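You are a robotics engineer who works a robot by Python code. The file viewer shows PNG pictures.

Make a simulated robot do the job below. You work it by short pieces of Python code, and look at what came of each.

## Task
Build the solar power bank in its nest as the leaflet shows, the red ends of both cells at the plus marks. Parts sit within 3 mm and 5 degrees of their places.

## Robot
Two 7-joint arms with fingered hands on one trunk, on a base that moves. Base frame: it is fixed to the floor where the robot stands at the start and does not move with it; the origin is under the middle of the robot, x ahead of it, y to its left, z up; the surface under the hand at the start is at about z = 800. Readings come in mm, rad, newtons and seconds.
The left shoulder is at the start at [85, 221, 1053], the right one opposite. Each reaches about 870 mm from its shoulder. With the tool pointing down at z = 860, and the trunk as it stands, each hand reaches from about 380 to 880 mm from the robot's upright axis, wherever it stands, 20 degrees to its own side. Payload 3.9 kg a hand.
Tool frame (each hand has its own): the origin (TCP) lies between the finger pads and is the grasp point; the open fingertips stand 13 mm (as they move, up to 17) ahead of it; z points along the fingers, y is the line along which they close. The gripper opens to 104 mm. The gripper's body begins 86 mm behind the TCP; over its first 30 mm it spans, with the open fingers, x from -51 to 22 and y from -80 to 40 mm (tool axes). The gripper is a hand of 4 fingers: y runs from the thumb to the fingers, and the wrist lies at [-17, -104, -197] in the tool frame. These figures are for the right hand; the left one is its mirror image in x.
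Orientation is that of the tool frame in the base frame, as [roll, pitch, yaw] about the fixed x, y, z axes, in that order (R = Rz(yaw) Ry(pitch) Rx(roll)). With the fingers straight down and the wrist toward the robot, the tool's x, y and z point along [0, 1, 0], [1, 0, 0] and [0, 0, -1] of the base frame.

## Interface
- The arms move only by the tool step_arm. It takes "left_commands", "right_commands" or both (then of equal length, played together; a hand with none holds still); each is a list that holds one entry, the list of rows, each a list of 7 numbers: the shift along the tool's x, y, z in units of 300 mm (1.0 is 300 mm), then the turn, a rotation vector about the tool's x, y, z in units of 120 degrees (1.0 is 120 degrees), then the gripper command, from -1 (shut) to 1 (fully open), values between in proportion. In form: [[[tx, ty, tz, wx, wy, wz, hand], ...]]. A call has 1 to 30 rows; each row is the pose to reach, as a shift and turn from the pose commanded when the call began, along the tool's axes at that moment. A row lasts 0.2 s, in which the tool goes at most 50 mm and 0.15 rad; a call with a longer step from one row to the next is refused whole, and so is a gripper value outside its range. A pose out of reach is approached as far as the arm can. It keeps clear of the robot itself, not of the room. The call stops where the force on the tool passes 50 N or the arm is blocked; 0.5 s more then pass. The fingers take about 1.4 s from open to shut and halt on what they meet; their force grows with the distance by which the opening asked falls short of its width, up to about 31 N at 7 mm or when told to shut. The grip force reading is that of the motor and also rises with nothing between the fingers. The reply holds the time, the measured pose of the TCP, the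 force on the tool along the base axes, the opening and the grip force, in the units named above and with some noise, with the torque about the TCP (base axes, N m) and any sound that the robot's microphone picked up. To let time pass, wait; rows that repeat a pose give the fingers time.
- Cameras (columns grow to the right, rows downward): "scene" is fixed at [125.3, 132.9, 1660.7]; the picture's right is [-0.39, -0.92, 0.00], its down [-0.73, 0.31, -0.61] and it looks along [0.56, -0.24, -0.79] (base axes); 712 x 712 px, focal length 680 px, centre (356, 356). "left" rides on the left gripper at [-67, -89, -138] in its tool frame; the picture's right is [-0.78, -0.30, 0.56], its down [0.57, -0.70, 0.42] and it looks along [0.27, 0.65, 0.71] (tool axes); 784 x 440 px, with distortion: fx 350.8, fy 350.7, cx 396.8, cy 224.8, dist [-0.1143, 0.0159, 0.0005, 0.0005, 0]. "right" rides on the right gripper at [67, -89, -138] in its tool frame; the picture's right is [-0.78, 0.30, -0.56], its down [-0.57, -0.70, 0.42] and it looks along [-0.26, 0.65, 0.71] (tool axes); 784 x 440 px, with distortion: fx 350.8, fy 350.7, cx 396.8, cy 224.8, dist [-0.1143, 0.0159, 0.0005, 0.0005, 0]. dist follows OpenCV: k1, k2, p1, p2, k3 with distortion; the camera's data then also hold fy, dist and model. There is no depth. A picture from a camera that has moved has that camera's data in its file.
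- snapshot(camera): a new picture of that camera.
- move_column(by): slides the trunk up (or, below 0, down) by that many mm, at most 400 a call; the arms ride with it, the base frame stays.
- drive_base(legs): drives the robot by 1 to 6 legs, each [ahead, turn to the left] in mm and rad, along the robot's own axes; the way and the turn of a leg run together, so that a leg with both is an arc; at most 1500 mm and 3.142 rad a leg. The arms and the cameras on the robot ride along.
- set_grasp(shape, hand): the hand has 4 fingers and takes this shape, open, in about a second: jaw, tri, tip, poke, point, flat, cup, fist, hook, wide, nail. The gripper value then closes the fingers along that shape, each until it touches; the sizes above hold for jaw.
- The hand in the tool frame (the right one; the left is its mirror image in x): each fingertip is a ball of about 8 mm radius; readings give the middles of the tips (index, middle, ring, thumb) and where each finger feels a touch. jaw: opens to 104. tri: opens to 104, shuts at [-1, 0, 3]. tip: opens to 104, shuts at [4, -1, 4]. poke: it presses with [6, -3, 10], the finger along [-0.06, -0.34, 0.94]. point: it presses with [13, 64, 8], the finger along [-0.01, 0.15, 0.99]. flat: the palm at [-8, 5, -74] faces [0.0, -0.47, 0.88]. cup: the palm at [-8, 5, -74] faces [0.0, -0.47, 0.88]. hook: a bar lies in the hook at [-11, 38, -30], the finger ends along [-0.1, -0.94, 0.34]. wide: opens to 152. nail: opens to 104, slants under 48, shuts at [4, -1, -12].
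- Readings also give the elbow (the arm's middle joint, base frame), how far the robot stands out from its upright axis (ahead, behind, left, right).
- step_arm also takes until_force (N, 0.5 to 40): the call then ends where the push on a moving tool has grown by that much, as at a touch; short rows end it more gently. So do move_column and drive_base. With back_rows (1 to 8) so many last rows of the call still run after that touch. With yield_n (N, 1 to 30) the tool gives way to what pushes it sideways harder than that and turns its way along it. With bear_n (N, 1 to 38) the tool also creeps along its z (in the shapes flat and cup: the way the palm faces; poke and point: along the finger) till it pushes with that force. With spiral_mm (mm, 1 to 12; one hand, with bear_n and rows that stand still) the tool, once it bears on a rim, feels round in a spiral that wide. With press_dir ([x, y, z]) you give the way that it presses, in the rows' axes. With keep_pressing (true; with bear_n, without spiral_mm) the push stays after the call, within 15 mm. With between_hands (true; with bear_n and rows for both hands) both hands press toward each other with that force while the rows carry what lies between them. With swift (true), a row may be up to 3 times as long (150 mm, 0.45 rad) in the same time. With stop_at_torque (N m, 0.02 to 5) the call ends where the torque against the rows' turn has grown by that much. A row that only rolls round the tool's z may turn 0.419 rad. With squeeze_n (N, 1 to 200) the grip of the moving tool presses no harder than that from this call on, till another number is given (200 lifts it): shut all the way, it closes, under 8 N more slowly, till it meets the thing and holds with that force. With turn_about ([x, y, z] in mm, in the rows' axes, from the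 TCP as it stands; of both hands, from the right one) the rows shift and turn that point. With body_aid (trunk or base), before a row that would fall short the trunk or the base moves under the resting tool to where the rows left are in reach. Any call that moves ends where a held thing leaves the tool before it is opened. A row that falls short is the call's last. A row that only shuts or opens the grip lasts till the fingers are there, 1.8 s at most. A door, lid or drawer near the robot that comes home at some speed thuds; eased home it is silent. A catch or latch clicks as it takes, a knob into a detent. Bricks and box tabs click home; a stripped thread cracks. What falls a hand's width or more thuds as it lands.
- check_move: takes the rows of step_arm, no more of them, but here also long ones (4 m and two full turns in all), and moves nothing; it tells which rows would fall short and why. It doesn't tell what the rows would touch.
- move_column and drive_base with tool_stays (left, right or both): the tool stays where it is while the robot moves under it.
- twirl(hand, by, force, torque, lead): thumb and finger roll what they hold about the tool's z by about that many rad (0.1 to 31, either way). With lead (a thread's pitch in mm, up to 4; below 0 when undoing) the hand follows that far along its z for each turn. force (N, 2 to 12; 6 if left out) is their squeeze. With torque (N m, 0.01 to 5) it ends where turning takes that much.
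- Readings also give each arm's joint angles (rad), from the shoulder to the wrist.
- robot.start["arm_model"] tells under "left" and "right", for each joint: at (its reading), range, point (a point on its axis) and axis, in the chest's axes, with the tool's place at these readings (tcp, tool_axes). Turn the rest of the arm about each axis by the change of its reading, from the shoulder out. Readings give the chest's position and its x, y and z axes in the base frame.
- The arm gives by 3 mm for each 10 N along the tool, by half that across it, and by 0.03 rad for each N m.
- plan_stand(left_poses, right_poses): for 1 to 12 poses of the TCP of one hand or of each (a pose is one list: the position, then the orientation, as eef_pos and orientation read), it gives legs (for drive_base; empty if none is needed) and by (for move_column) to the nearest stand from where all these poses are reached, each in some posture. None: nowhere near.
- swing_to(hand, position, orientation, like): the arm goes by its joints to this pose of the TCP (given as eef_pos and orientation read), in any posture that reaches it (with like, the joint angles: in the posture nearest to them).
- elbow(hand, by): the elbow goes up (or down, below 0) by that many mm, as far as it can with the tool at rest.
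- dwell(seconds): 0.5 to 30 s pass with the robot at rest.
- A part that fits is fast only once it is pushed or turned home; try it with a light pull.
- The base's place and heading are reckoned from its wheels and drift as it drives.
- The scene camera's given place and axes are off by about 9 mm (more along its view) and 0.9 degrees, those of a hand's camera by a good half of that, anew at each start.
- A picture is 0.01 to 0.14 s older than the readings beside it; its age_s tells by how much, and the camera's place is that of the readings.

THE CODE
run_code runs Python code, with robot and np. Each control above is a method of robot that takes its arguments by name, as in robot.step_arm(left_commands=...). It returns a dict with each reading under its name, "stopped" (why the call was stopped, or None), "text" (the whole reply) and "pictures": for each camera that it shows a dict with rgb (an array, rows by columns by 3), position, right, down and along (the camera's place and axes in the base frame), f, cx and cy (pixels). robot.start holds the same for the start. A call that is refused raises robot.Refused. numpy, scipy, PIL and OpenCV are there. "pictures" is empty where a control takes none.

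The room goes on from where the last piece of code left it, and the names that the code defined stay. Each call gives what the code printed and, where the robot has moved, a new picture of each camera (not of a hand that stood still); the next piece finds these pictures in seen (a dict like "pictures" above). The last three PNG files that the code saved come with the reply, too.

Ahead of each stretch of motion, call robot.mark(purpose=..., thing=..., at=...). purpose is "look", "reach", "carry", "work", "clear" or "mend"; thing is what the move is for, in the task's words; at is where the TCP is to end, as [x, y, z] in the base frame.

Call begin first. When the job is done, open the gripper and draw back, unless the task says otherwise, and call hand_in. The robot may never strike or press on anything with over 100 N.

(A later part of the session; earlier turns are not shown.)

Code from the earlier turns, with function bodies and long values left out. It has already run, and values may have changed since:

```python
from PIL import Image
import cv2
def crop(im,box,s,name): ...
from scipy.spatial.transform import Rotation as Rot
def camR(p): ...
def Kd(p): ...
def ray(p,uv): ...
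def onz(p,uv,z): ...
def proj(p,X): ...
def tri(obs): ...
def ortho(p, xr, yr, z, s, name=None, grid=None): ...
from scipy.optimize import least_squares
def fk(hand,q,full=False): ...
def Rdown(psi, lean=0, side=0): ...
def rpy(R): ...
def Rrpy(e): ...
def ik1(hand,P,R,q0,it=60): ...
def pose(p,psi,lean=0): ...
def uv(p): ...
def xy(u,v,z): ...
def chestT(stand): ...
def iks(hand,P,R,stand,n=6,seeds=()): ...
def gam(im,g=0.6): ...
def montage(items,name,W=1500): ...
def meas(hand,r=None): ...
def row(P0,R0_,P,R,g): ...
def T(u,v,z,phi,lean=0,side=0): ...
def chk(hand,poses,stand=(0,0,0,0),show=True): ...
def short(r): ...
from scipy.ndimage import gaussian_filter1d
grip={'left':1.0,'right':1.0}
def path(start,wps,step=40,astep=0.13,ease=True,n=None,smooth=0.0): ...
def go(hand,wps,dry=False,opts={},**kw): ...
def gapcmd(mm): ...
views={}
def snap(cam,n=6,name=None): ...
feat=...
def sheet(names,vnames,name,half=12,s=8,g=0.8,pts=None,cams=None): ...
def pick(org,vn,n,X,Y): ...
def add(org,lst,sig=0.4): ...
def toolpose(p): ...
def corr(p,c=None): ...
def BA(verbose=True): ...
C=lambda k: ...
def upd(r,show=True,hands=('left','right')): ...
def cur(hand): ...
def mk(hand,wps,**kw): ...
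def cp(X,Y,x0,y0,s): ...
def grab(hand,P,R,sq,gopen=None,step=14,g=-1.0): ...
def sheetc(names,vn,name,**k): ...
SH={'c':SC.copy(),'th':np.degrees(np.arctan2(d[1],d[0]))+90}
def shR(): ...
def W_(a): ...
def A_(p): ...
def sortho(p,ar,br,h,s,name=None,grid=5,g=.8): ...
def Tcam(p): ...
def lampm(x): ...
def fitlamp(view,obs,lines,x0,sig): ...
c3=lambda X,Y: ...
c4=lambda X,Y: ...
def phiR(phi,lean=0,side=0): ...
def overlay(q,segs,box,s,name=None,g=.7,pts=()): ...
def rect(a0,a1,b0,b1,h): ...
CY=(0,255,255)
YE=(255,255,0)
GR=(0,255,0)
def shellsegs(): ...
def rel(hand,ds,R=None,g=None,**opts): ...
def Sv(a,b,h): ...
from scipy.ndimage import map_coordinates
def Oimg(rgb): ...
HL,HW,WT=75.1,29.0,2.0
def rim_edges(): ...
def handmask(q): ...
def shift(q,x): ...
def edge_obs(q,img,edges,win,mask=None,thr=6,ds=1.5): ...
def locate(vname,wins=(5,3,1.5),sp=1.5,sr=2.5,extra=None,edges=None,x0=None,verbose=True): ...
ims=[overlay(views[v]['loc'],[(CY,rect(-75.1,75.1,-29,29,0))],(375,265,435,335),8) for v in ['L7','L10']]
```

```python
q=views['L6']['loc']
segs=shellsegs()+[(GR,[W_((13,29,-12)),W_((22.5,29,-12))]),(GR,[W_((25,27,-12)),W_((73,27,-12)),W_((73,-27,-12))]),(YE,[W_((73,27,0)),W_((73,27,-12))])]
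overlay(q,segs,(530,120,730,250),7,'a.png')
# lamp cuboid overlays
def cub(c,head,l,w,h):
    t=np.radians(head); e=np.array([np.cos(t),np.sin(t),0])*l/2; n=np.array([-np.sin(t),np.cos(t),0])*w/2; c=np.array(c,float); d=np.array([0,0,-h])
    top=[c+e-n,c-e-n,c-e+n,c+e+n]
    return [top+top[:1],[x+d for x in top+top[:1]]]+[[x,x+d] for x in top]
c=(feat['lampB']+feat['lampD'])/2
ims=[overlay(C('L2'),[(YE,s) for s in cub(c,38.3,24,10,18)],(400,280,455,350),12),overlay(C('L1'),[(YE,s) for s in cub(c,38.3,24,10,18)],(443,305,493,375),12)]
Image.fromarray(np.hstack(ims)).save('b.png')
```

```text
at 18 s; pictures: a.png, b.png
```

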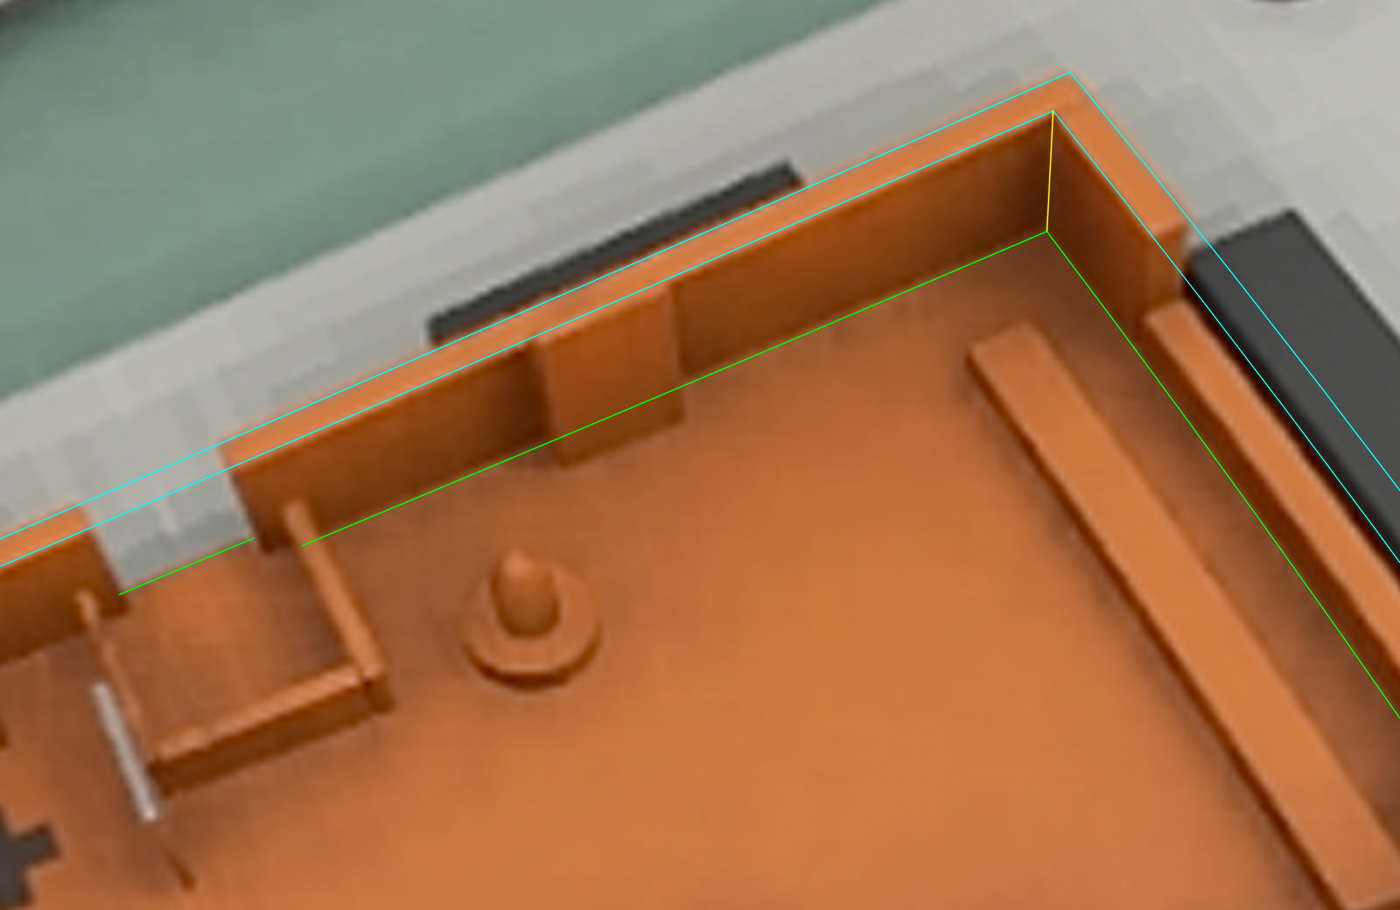

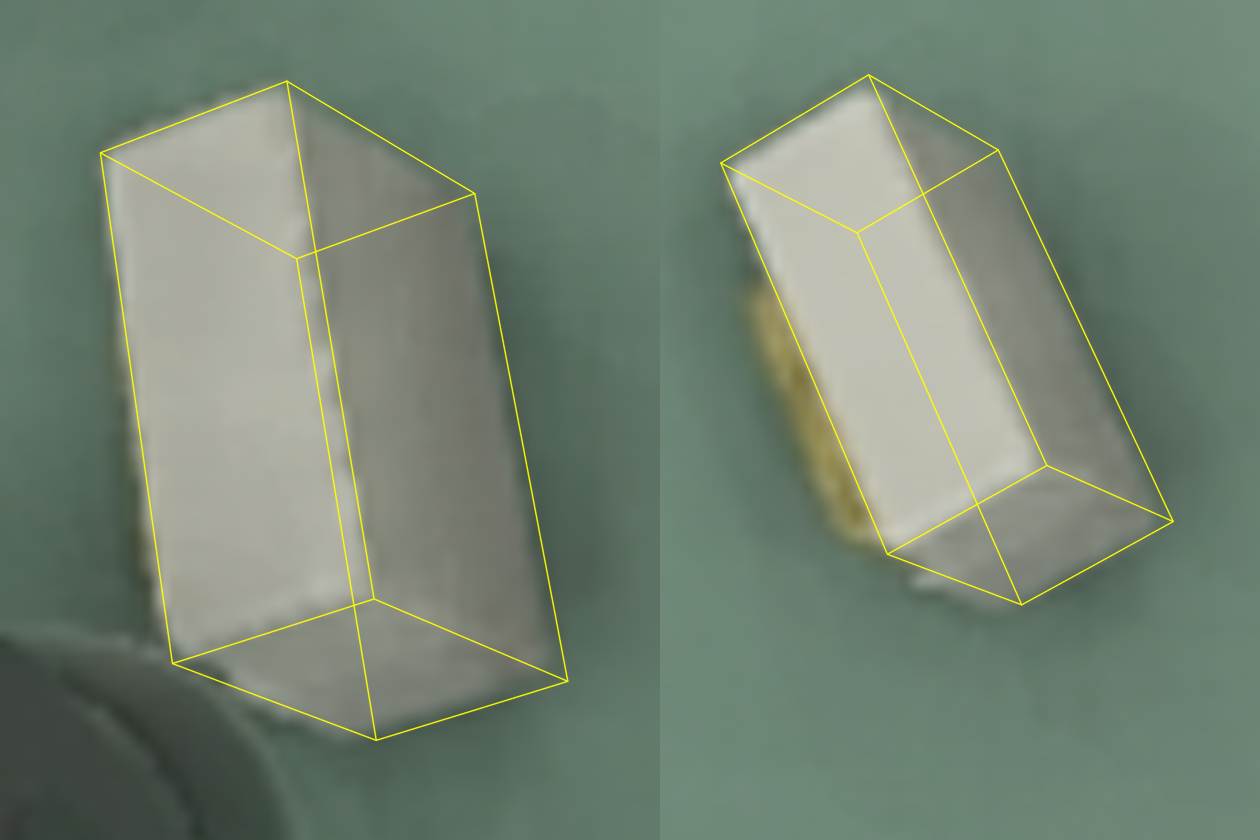

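```python
robot.mark(purpose='work',thing='try the lamp with a light pull',at=[578.6,-123.3,837])
r=rel('left',[(0,0,4),(0,0,8),(0,0,11),(0,0,12),(0,0,12),(0,0,12)])
p=snap('left',6,'L11'); locate('L11')
ims=[overlay(views[v]['loc'],[(CY,rect(-75.1,75.1,-29,29,0))],(375,265,435,335),8) for v in ['L10','L11']]
Image.fromarray(np.hstack(ims)).save('a.png')
```

```text
t 19.3 stopped: None
left xyz [ 579.2 -123.6  834. ] uvz [327.28 493.6  834.  ] phi 14.3 zaxis [ 0. -0. -1.] F [0.7, -0.1, -0.6] gap 19.7 gf 15.6
  > left_mean force: [-0.13, 0.24, 0.22]
  > left_touch: [[-7.2, 10.7, 3.5], -, -, [-0.7, -13.5, 2.1]]
  > right_mean force: [0.14, 0.45, 0.0]
  > left joints allow a turn about the tool's z of: [2.967, -0.524]
   cam-derived [ 579.51 -124.48  833.77] uvz [328.21 493.56 833.77] phi 14.15 [0.0017, -0.0008, -1.0] tips [[-8.1, 13.9, 3.6], [10.8, -1.6, -57.1], [30.0, -4.1, -64.1], [0.1, -18.7, 1.9]]
L11 n 289 rms px 0.55 dx [ 0.04 -0.04  0.53  0.59 -0.87  4.62] tool in shell [-69.53   1.93   7.07] read [-69.24   2.18   6.45] eef [-70.17   2.22   6.68]
at 19 s; pictures: scene, a.png
```

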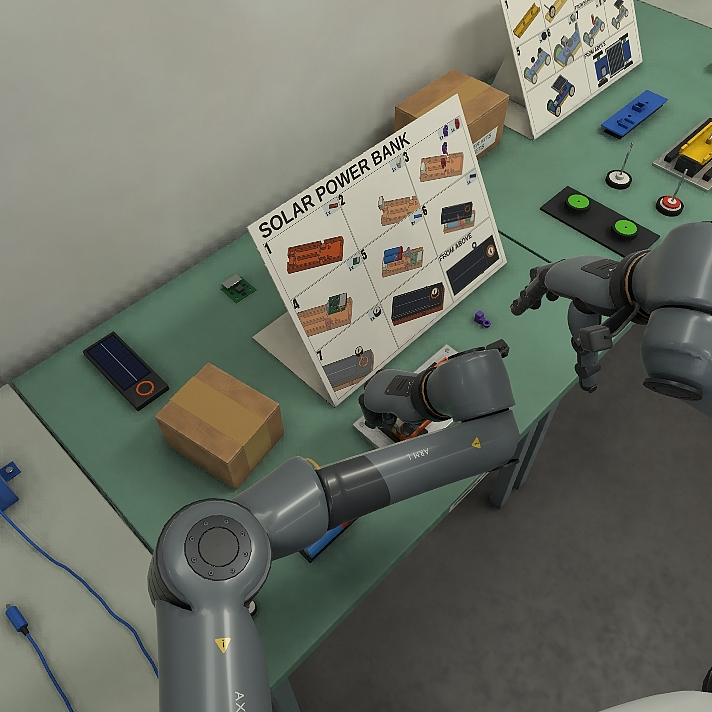

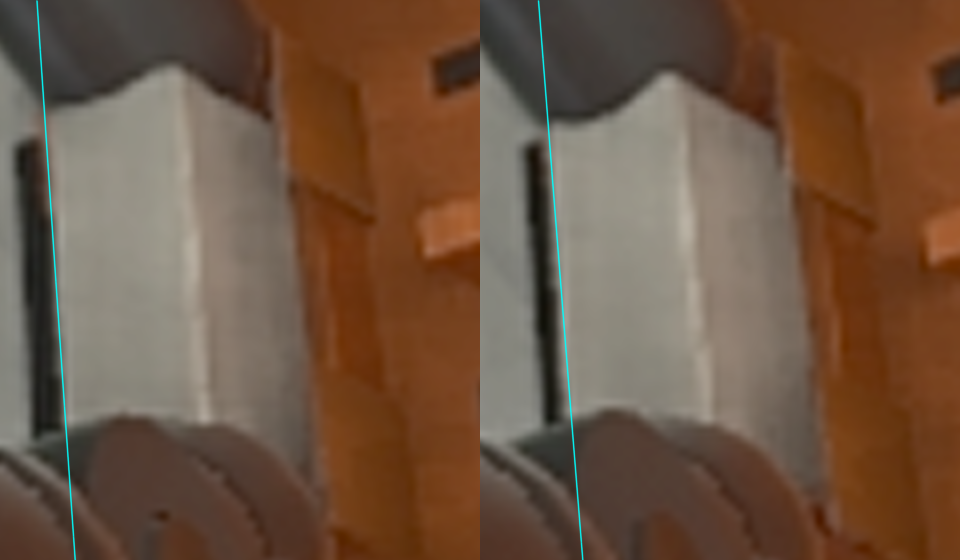

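```python
r=rel('left',[(0,0,1.5),(0,0,3),(0,0,3),(0,0,3)])
p=snap('left',6,'L12'); locate('L12')
ims=[overlay(views[v]['loc'],[(CY,rect(-75.1,75.1,-29,29,0))],(375,265,435,335),8) for v in ['L11','L12']]
Image.fromarray(np.hstack(ims)).save('a.png')
```

```text
t 20.2 stopped: None
left xyz [ 578.7 -122.6  836.2] uvz [326.16 493.5  836.2 ] phi 14.3 zaxis [ 0. -0. -1.] F [-0.3, -0.1, -0.5] gap 19.7 gf 16.0
  > left_mean force: [0.13, 0.03, -0.26]
  > left_touch: [[-6.8, 10.1, 3.2], -, -, [-0.8, -12.5, 1.3]]
  > right_mean force: [0.55, -0.31, -0.06]
  > left joints allow a turn about the tool's z of: [2.967, -0.524]
   cam-derived [ 578.65 -124.68  837.42] uvz [328.08 492.69 837.42] phi 14.31 [0.0005, -0.0, -1.0] tips [[-8.1, 13.9, 3.6], [10.8, -1.6, -57.1], [30.0, -4.1, -64.1], [0.1, -18.7, 1.9]]
L12 n 292 rms px 0.54 dx [ 0.2   0.34  0.38  0.45 -1.15 -0.62] tool in shell [-69.56   1.84  10.55] read [-69.36   1.31  10.09] eef [-71.28   2.12   8.88]
at 20 s; pictures: scene, left, a.png
```

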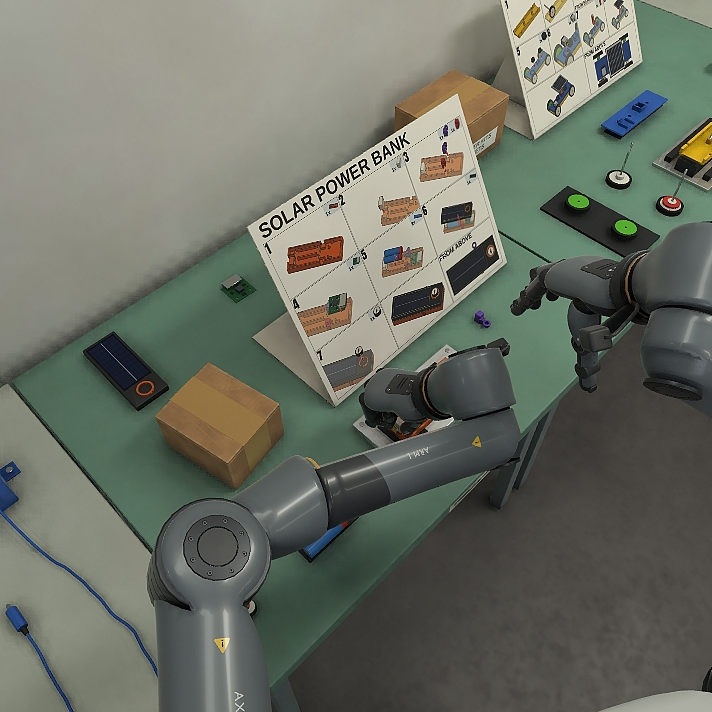

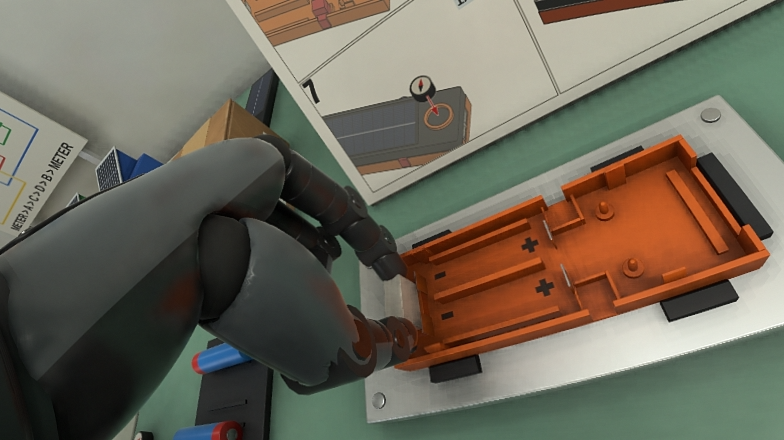

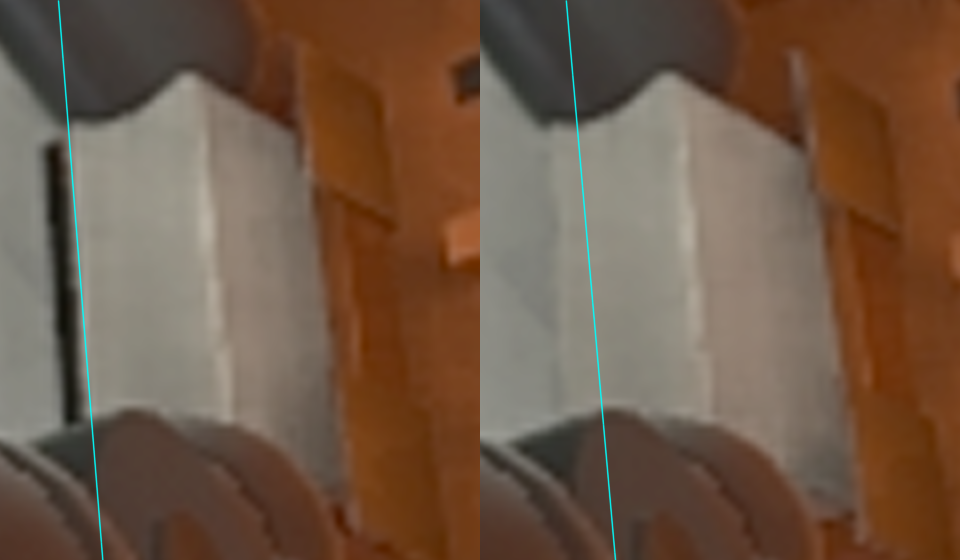

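```python
robot.mark(purpose='clear',thing='let go of the lamp in its pocket',at=[578,-124,890])
g1=gapcmd(31)
r=rel('left',[(0,0,-3),(0,0,-5.5),(0,0,-5.5),(0,0,-5.5),(0,0,0),(0,0,12),(0,0,30),(0,0,48),(0,0,55)],g=[-1,-1,-1,g1,g1,g1,g1,g1,g1])
p=snap('left',8,'L13'); locate('L13'); snap('right',8,'R1')
overlay(views['L13']['loc'],shellsegs()+[(YE,s) for s in cub(W_((-65.7,0,5)),SH['th'],24,10,17)],(400,280,520,410),9,'a.png')
crop(gam(p['rgb'],.9),(230,0,784,240),2.7,'b.png')
```

```text
t 23.3 stopped: None
left xyz [ 580.7 -124.4  893.1] uvz [328.57 494.7  893.1 ] phi 14.3 zaxis [ 0. -0. -1.] F [-0.8, 0.1, -0.3] gap 31.3 gf 0.0
  > left joints allow a turn about the tool's z of: [2.967, -0.349]
   cam-derived [ 579.74 -123.88  892.19] uvz [327.73 494.   892.19] phi 14.18 [0.0032, -0.0002, -1.0] tips [[-8.8, 21.6, 4.0], [11.1, -3.2, -45.7], [30.0, -7.2, -54.5], [-0.4, -25.1, 3.4]]
L13 n 109 rms px 0.67 dx [ 4.59  0.97  0.06 -1.89 10.18 -5.81] tool in shell [-68.8   6.4  64.4] read [-69.71   2.62  64.86] eef [-68.88   3.32  65.78]
at 23 s; pictures: scene, left, a.png, b.png
```

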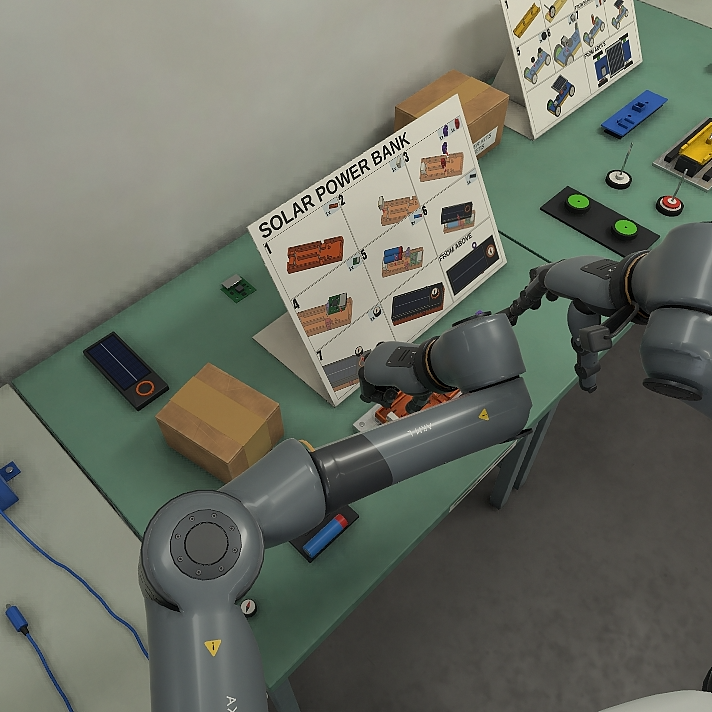

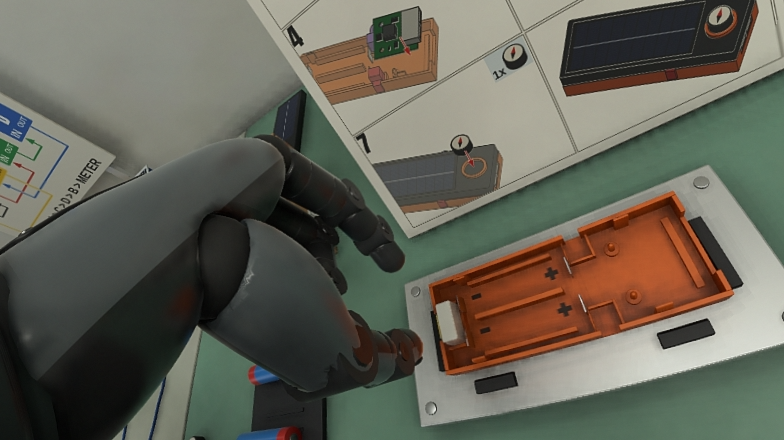

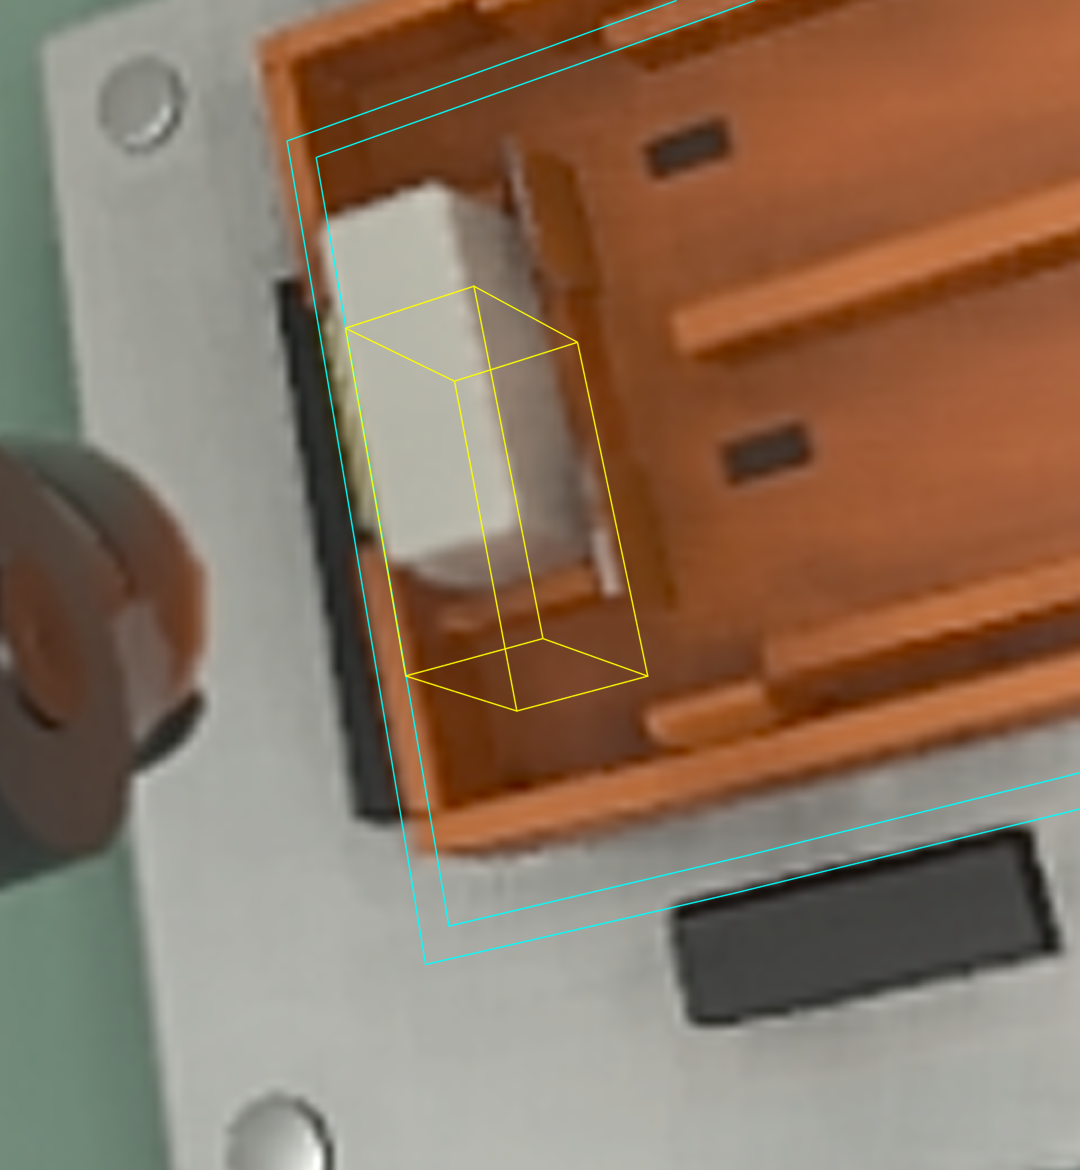

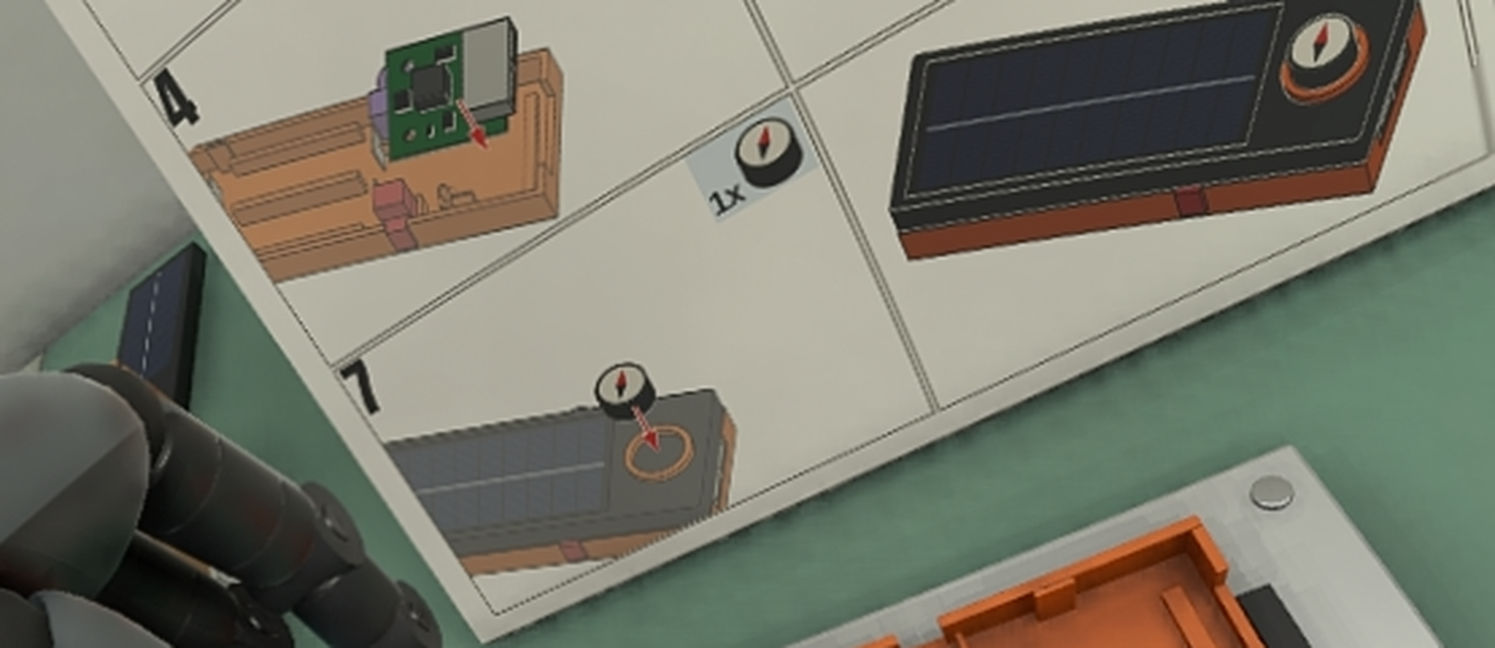

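```python
snap('scene',8,'S2')
crop(gam(views['L13']['rgb'],.7),(395,150,784,440),3.9,'a.png')
montage([(gam(views['R1']['rgb'],.7),(170,165,360,300),7)],'b.png')
crop(gam(views['R1']['rgb'],.8),(0,0,784,440),1.9,'c.png')
```

```text
at 23 s; pictures: a.png, b.png, c.png
```

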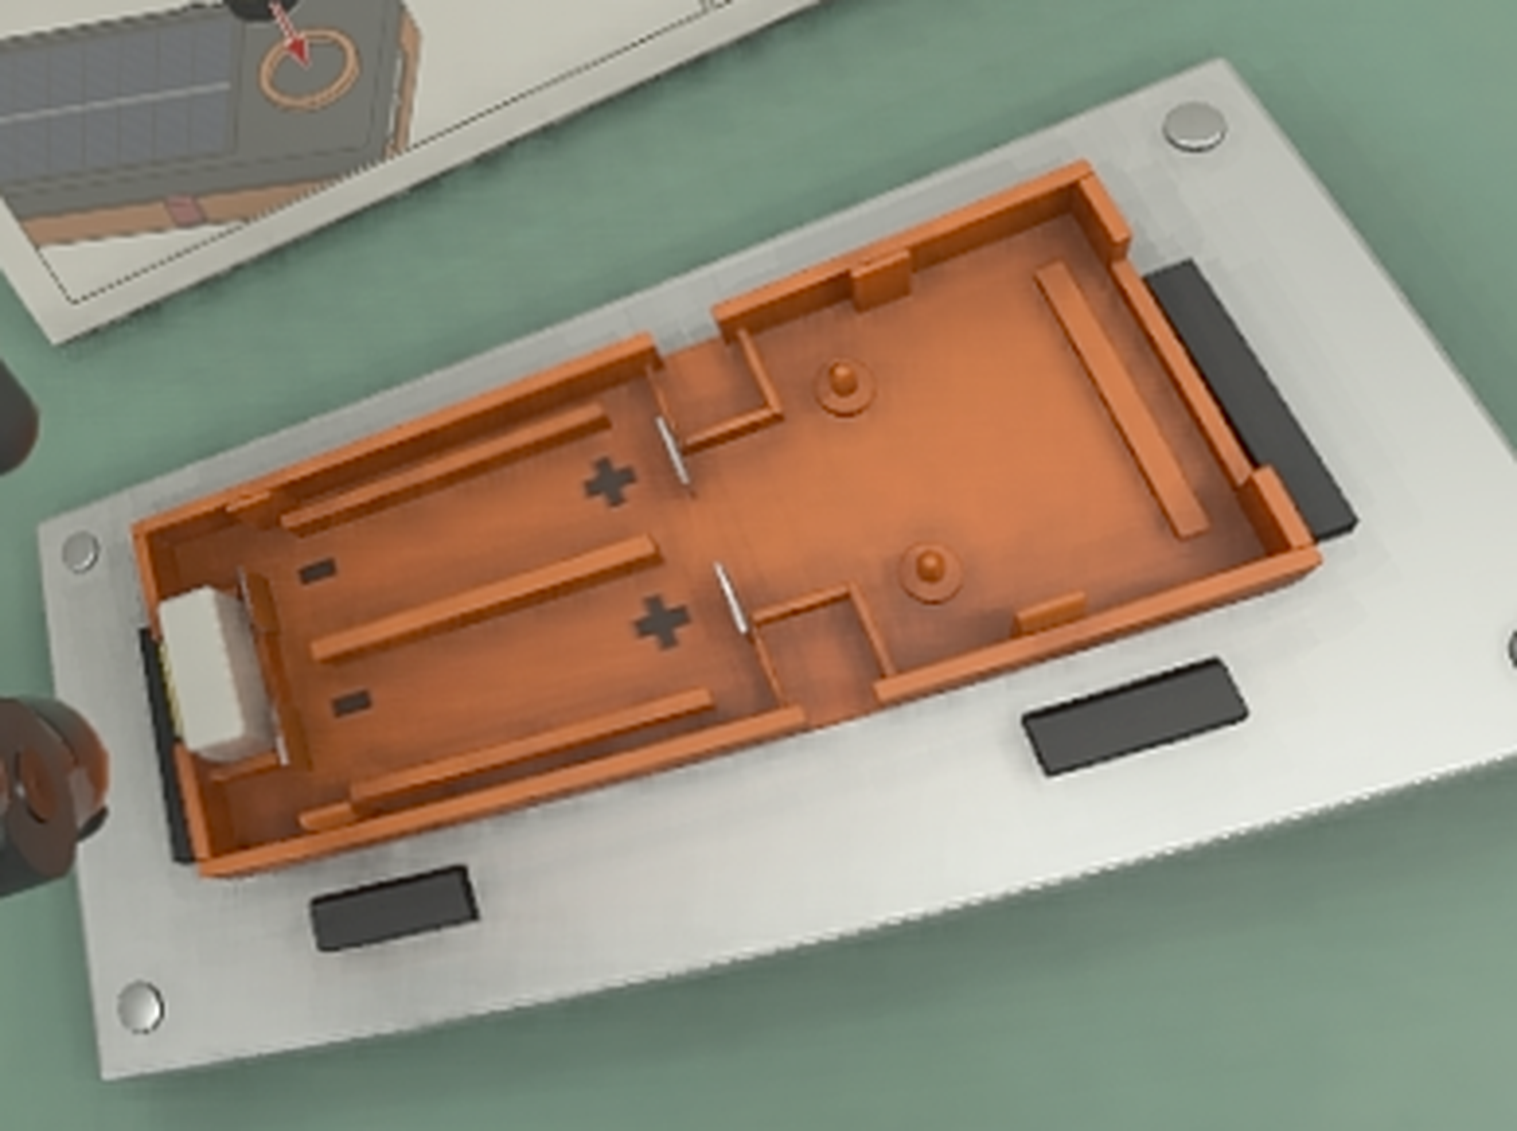

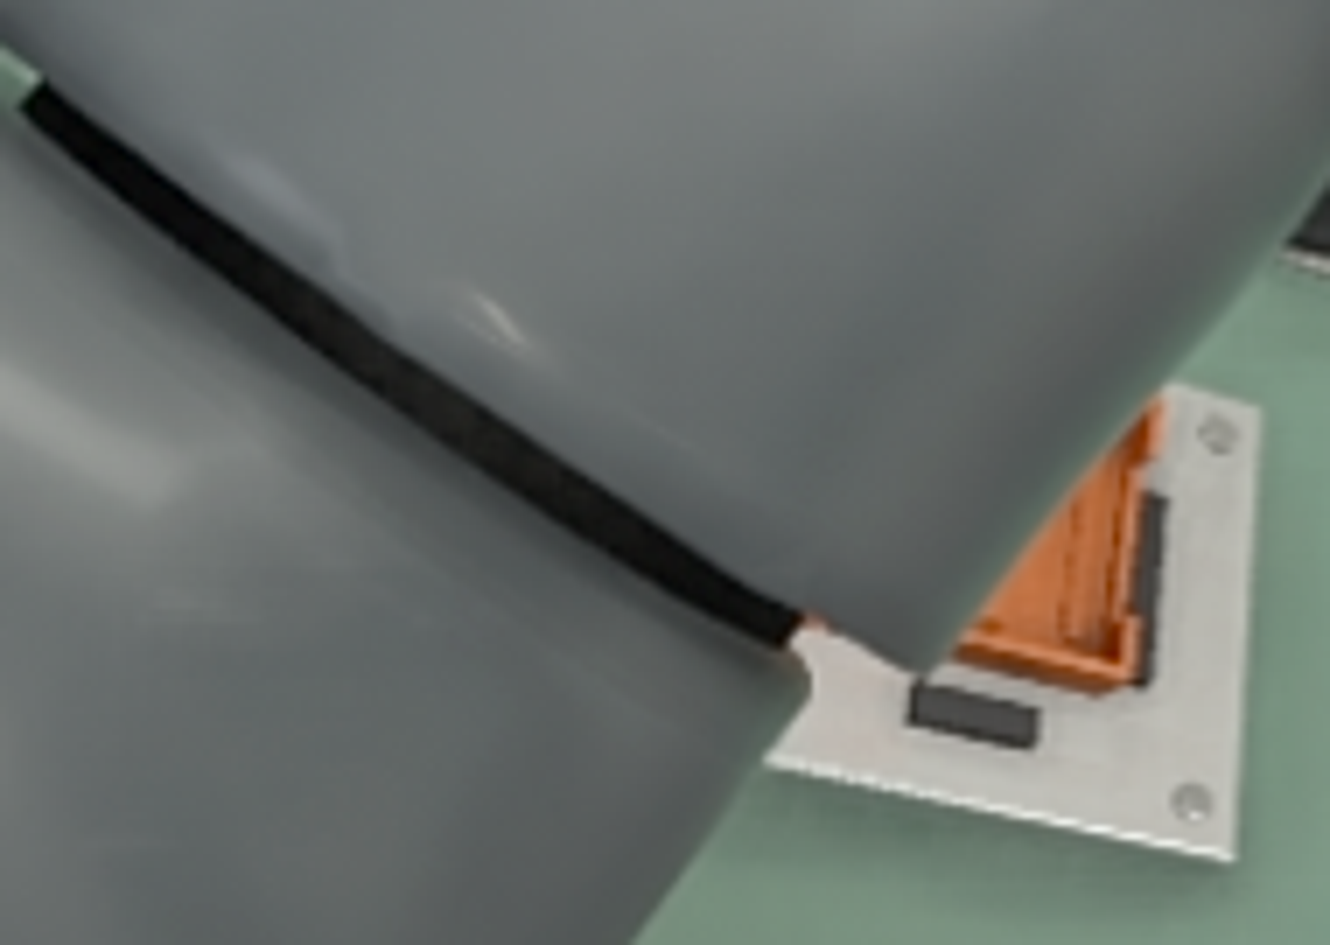

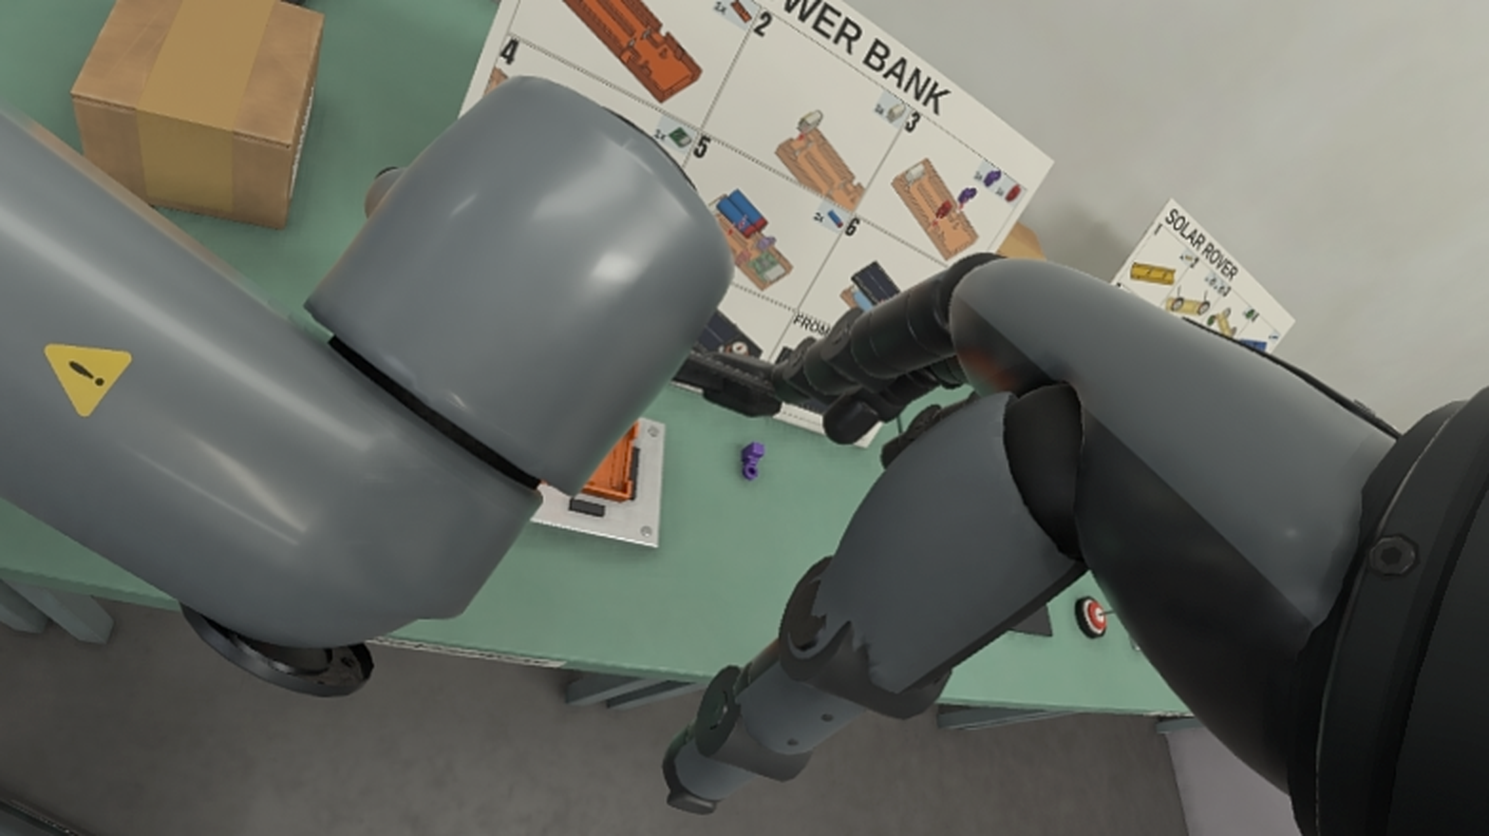

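```python
c13=lambda X,Y:cp(X,Y,395,150,3.9)
def pnp(q0,pts,pxs,sp=1.5,sr=2.5,sig=0.4):
    f=lambda x: np.r_[((proj(shift(q0,x),pts)-pxs)/sig).ravel(),x/np.r_[[sp]*3,[sr]*3]]
    s=least_squares(f,np.zeros(6),loss='soft_l1'); print('pnp',s.x,s.fun[:-6].round(1)); return shift(q0,s.x),s.x
q13,_=pnp(C('L13'),np.array([feat[k] for k in('scrFL','scrNL','scrFR','plFL','plNL','plFR')]),np.array([c13(80,551),c13(140,1007),c13(1195,124),c13(37,524),c13(103,1081),c13(1222,55)]))
mod=np.array([A_(feat[k]) for k in('shFL','shNL','shFR','shNR','plusF','plusN','minF','minN')])
px=np.array([c13(131,525),c13(202,876),c13(1086,159),c13(1322,560),c13(609,481),c13(662,622),c13(317,571),c13(351,703)])
def f(x): return ((proj(q13,W_(Rot.from_rotvec(x[3:]).apply(mod)+x[:3]))-px)/0.4).ravel()
s=least_squares(f,np.zeros(6)); xs=s.x; print(xs[:3],np.degrees(xs[3:]),s.fun.round(1))
for pt in [(-75,29,-14),(75,29,-14),(-75,-29,-14),(75,-29,-14),(-75,29,0),(75,29,0),(-75,-29,0),(75,-29,0)]: print(pt,Rot.from_rotvec(xs[3:]).apply(pt)+xs[:3])
for h in (-9,-10,-11):
    print(h,[A_(onz(q13,c13(*p),SH['c'][2]+h))[:2] for p in [(312,905),(463,868),(316,953),(1022,718),(1222,660),(1045,778),(1192,259),(1358,522)]])
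```

```text
pnp [-0.01 -0.05  0.79 -0.35 -0.34 -0.41] [ 0.3  0.6  0.8  0.4 -0.4  0.6 -0.4  0.  -1.1 -1.2  0.6 -1. ]
[-0.08  3.83  1.94] [5.41 0.28 0.01] [-0.4 -0.5 -0.4  0.3 -0.5 -0.3  0.1  0.3  0.5  0.6 -0.4 -0.4  0.2 -0.   0.9 -0.1]
(-75, 29, -14) [-75.14  34.    -8.9 ]
(75, 29, -14) [74.86 34.05 -9.63]
(-75, -29, -14) [-75.15 -23.75 -14.37]
(75, -29, -14) [ 74.85 -23.69 -15.1 ]
(-75, 29, 0) [-75.07  32.67   5.04]
(75, 29, 0) [74.92 32.73  4.31]
(-75, -29, 0) [-75.08 -25.07  -0.43]
(75, -29, 0) [ 74.92 -25.01  -1.16]
-9 [array([-61.81, -31.1 ]), array([-37.89, -30.85]), array([-62.64, -37.91]), array([ 37.75, -30.69]), array([ 61.7 , -30.96]), array([ 37.34, -38.33]), array([83.34, 19.34]), array([ 83.08, -20.42])]
-10 [array([-62.2 , -30.93]), array([-38.16, -30.68]), array([-63.03, -37.78]), array([ 37.85, -30.52]), array([ 61.91, -30.79]), array([ 37.43, -38.2 ]), array([83.65, 19.75]), array([ 83.39, -20.2 ])]
-11 [array([-62.59, -30.76]), array([-38.43, -30.51]), array([-63.42, -37.64]), array([ 37.94, -30.35]), array([ 62.12, -30.62]), array([ 37.52, -38.07]), array([83.96, 20.16]), array([ 83.7 , -19.99])]
at 23 s; pictures: none, as the robot has not moved
```

```python
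def go2(wl,wr,dry=False,opts={},**kw):
    rl,pl=mk('left',wl,**kw); rr,pr=mk('right',wr,**kw); n=max(len(rl),len(rr))
    rl,pl=mk('left',wl,n=n,**kw); rr,pr=mk('right',wr,n=n,**kw)
    assert n<=30,n
    c=robot.check_move(left_commands=[rl],right_commands=[rr])
    if dry or 'every row' not in c['text']:
        print(n,'rows',c['text'])
        if dry: return
        raise Exception('not in reach')
    r=robot.step_arm(left_commands=[rl],right_commands=[rr],**opts); grip['left']=rl[-1][6]; grip['right']=rr[-1][6]
    return upd(r)
Rm=phiR(0); idx=np.array([-12,48,4.])
Pm=W_((-8,46,-2))-Rm@idx
robot.mark(purpose='mend',thing='push the shell back into its nest',at=[float(x) for x in Pm])
wl=[(Pm+[0,0,45],Rm,gapcmd(82)),(Pm+[0,0,18],Rm,gapcmd(82))]
wr=[(np.array([480,-430,1050.]),Rdown(35),1.0)]
go2(wl,wr,dry=True,smooth=0.3)
r=go2(wl,wr,smooth=0.3)
p=snap('left',6,'L14'); snap('right',6,'R2')
P,R=toolpose(p); print('tips in shell',A_(P+p['tips']@R.T))
```

```text
7 rows every row is in reach
left fingertips at the last pose, as now bent (base frame): [[617.0, -171.0, 844.0], [587.0, -161.0, 894.0], [576.0, -145.0, 903.0], [570.0, -180.0, 845.0]]
right fingertips at the last pose, as now bent (base frame): [[521.0, -385.0, 1047.0], [535.0, -404.0, 1046.0], [548.0, -423.0, 1050.0], [430.0, -464.0, 1049.0]]
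t 25.3 stopped: None
left xyz [ 591.9 -168.8  848. ] uvz [373.99 488.85 848.  ] phi -0.1 zaxis [-0. -0. -1.] F [-0.8, -0.1, -0.2] gap 82.2 gf 0.1
right xyz [ 477.9 -430.7 1051.7] uvz [ 575.88  286.79 1051.7 ] phi 13.6 zaxis [-0.01 -0.   -1.  ] F [0.1, -0.2, 0.7] gap 103.9 gf 0.0
  > left joints allow a turn about the tool's z of: [2.443, -0.524]
  > right joints allow a turn about the tool's z of: [2.967, -1.047]
   cam-derived [ 591.81 -168.65  848.76] uvz [373.82 488.81 848.76] phi -0.02 [-0.0018, -0.0004, -1.0] tips [[-11.4, 46.9, 4.5], [10.9, -3.7, -46.0], [30.0, -7.2, -54.5], [0.1, -50.0, 3.1]]
   cam-derived [ 478.1  -431.43 1052.52] uvz [ 576.64  286.71 1052.52] phi 13.69 [-0.0034, -0.0012, -1.0] tips [[11.8, 59.2, 3.5], [-10.9, 60.2, 3.6], [-35.9, 59.6, 0.1], [-0.1, -60.2, 1.3]]
tips in shell [[-12.21  44.32  16.85]
 [-34.52  -6.18  67.44]
 [-53.62  -9.66  75.96]
 [-23.75 -52.58  18.43]]
at 25 s; pictures: scene, right, left
```

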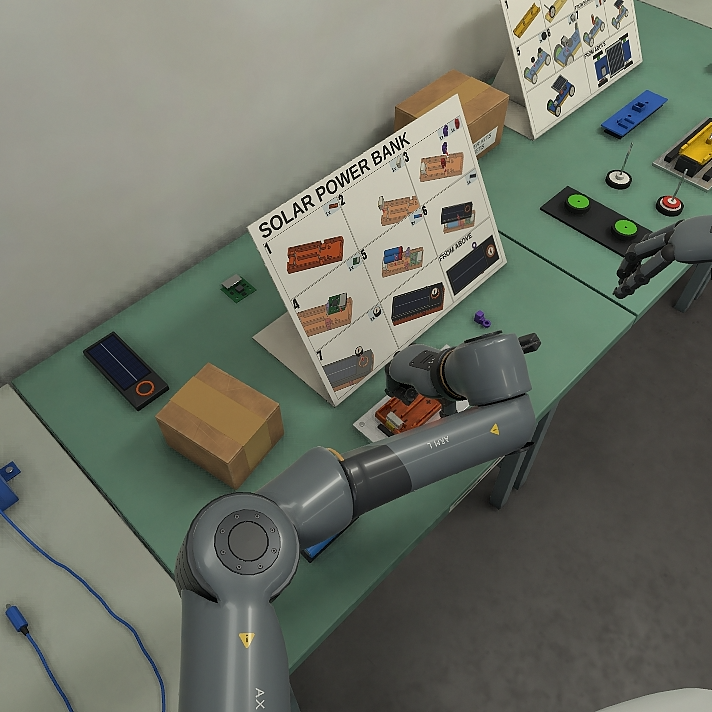

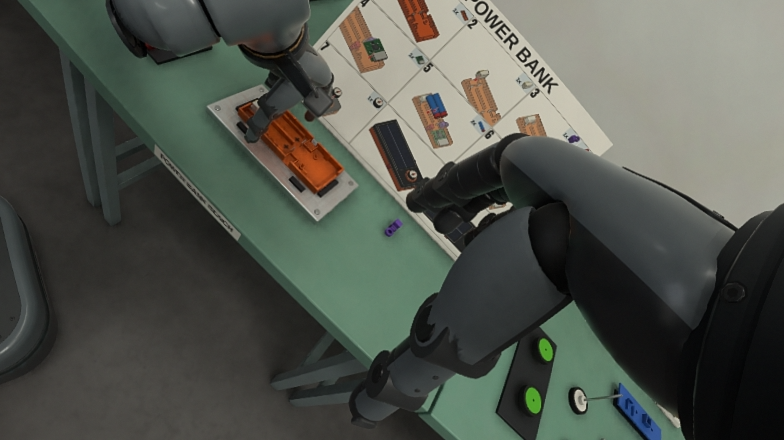

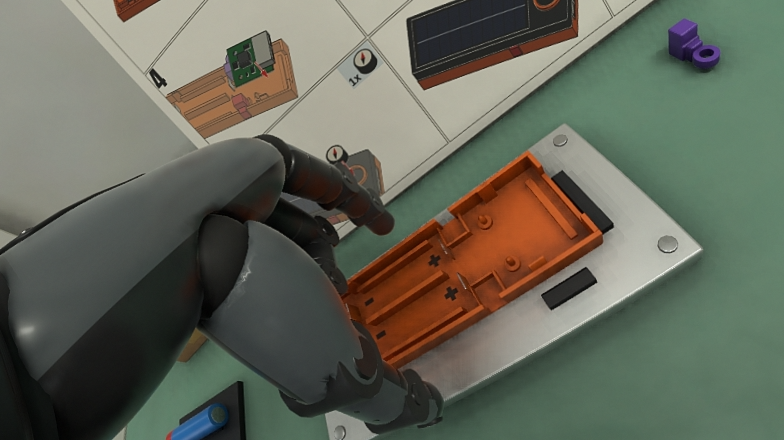

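```python
ds=[Sv(0,0.5,-8),Sv(0,0.5,-16),Sv(0,0,-19)]+[Sv(0,-b,-19) for b in (2,4,5.5,7,8.3,9.3)]
r=rel('left',ds,until_force=1.8)
p=snap('left',6,'L15'); snap('right',6,'R3')
P,R=toolpose(p); print('tips in shell',A_(P+p['tips']@R.T))
overlay(C('L15'),shellsegs(),(320,100,720,400),3.7,'a.png');
```

```text
t 27.7 stopped: None
left xyz [ 584.  -174.6  828.1] uvz [376.49 479.37 828.1 ] phi 0.2 zaxis [-0. -0. -1.] F [0.8, 0.1, 1.2] gap 82.3 gf 0.0
  > left_touch: [[-11.5, 41.6, 2.7], -, -, -]
  > left joints allow a turn about the tool's z of: [2.443, -0.524]
   cam-derived [ 584.37 -175.28  828.86] uvz [377.26 479.47 828.86] phi 0.09 [-0.0007, 0.0, -1.0] tips [[-10.7, 47.7, 4.1], [10.9, -3.7, -46.0], [30.0, -7.2, -54.5], [0.1, -50.0, 3.1]]
tips in shell [[ -9.56  35.79  -2.6 ]
 [-31.07 -15.61  47.54]
 [-50.16 -19.13  56.05]
 [-20.22 -61.92  -1.53]]
at 28 s; pictures: scene, left, a.png
```

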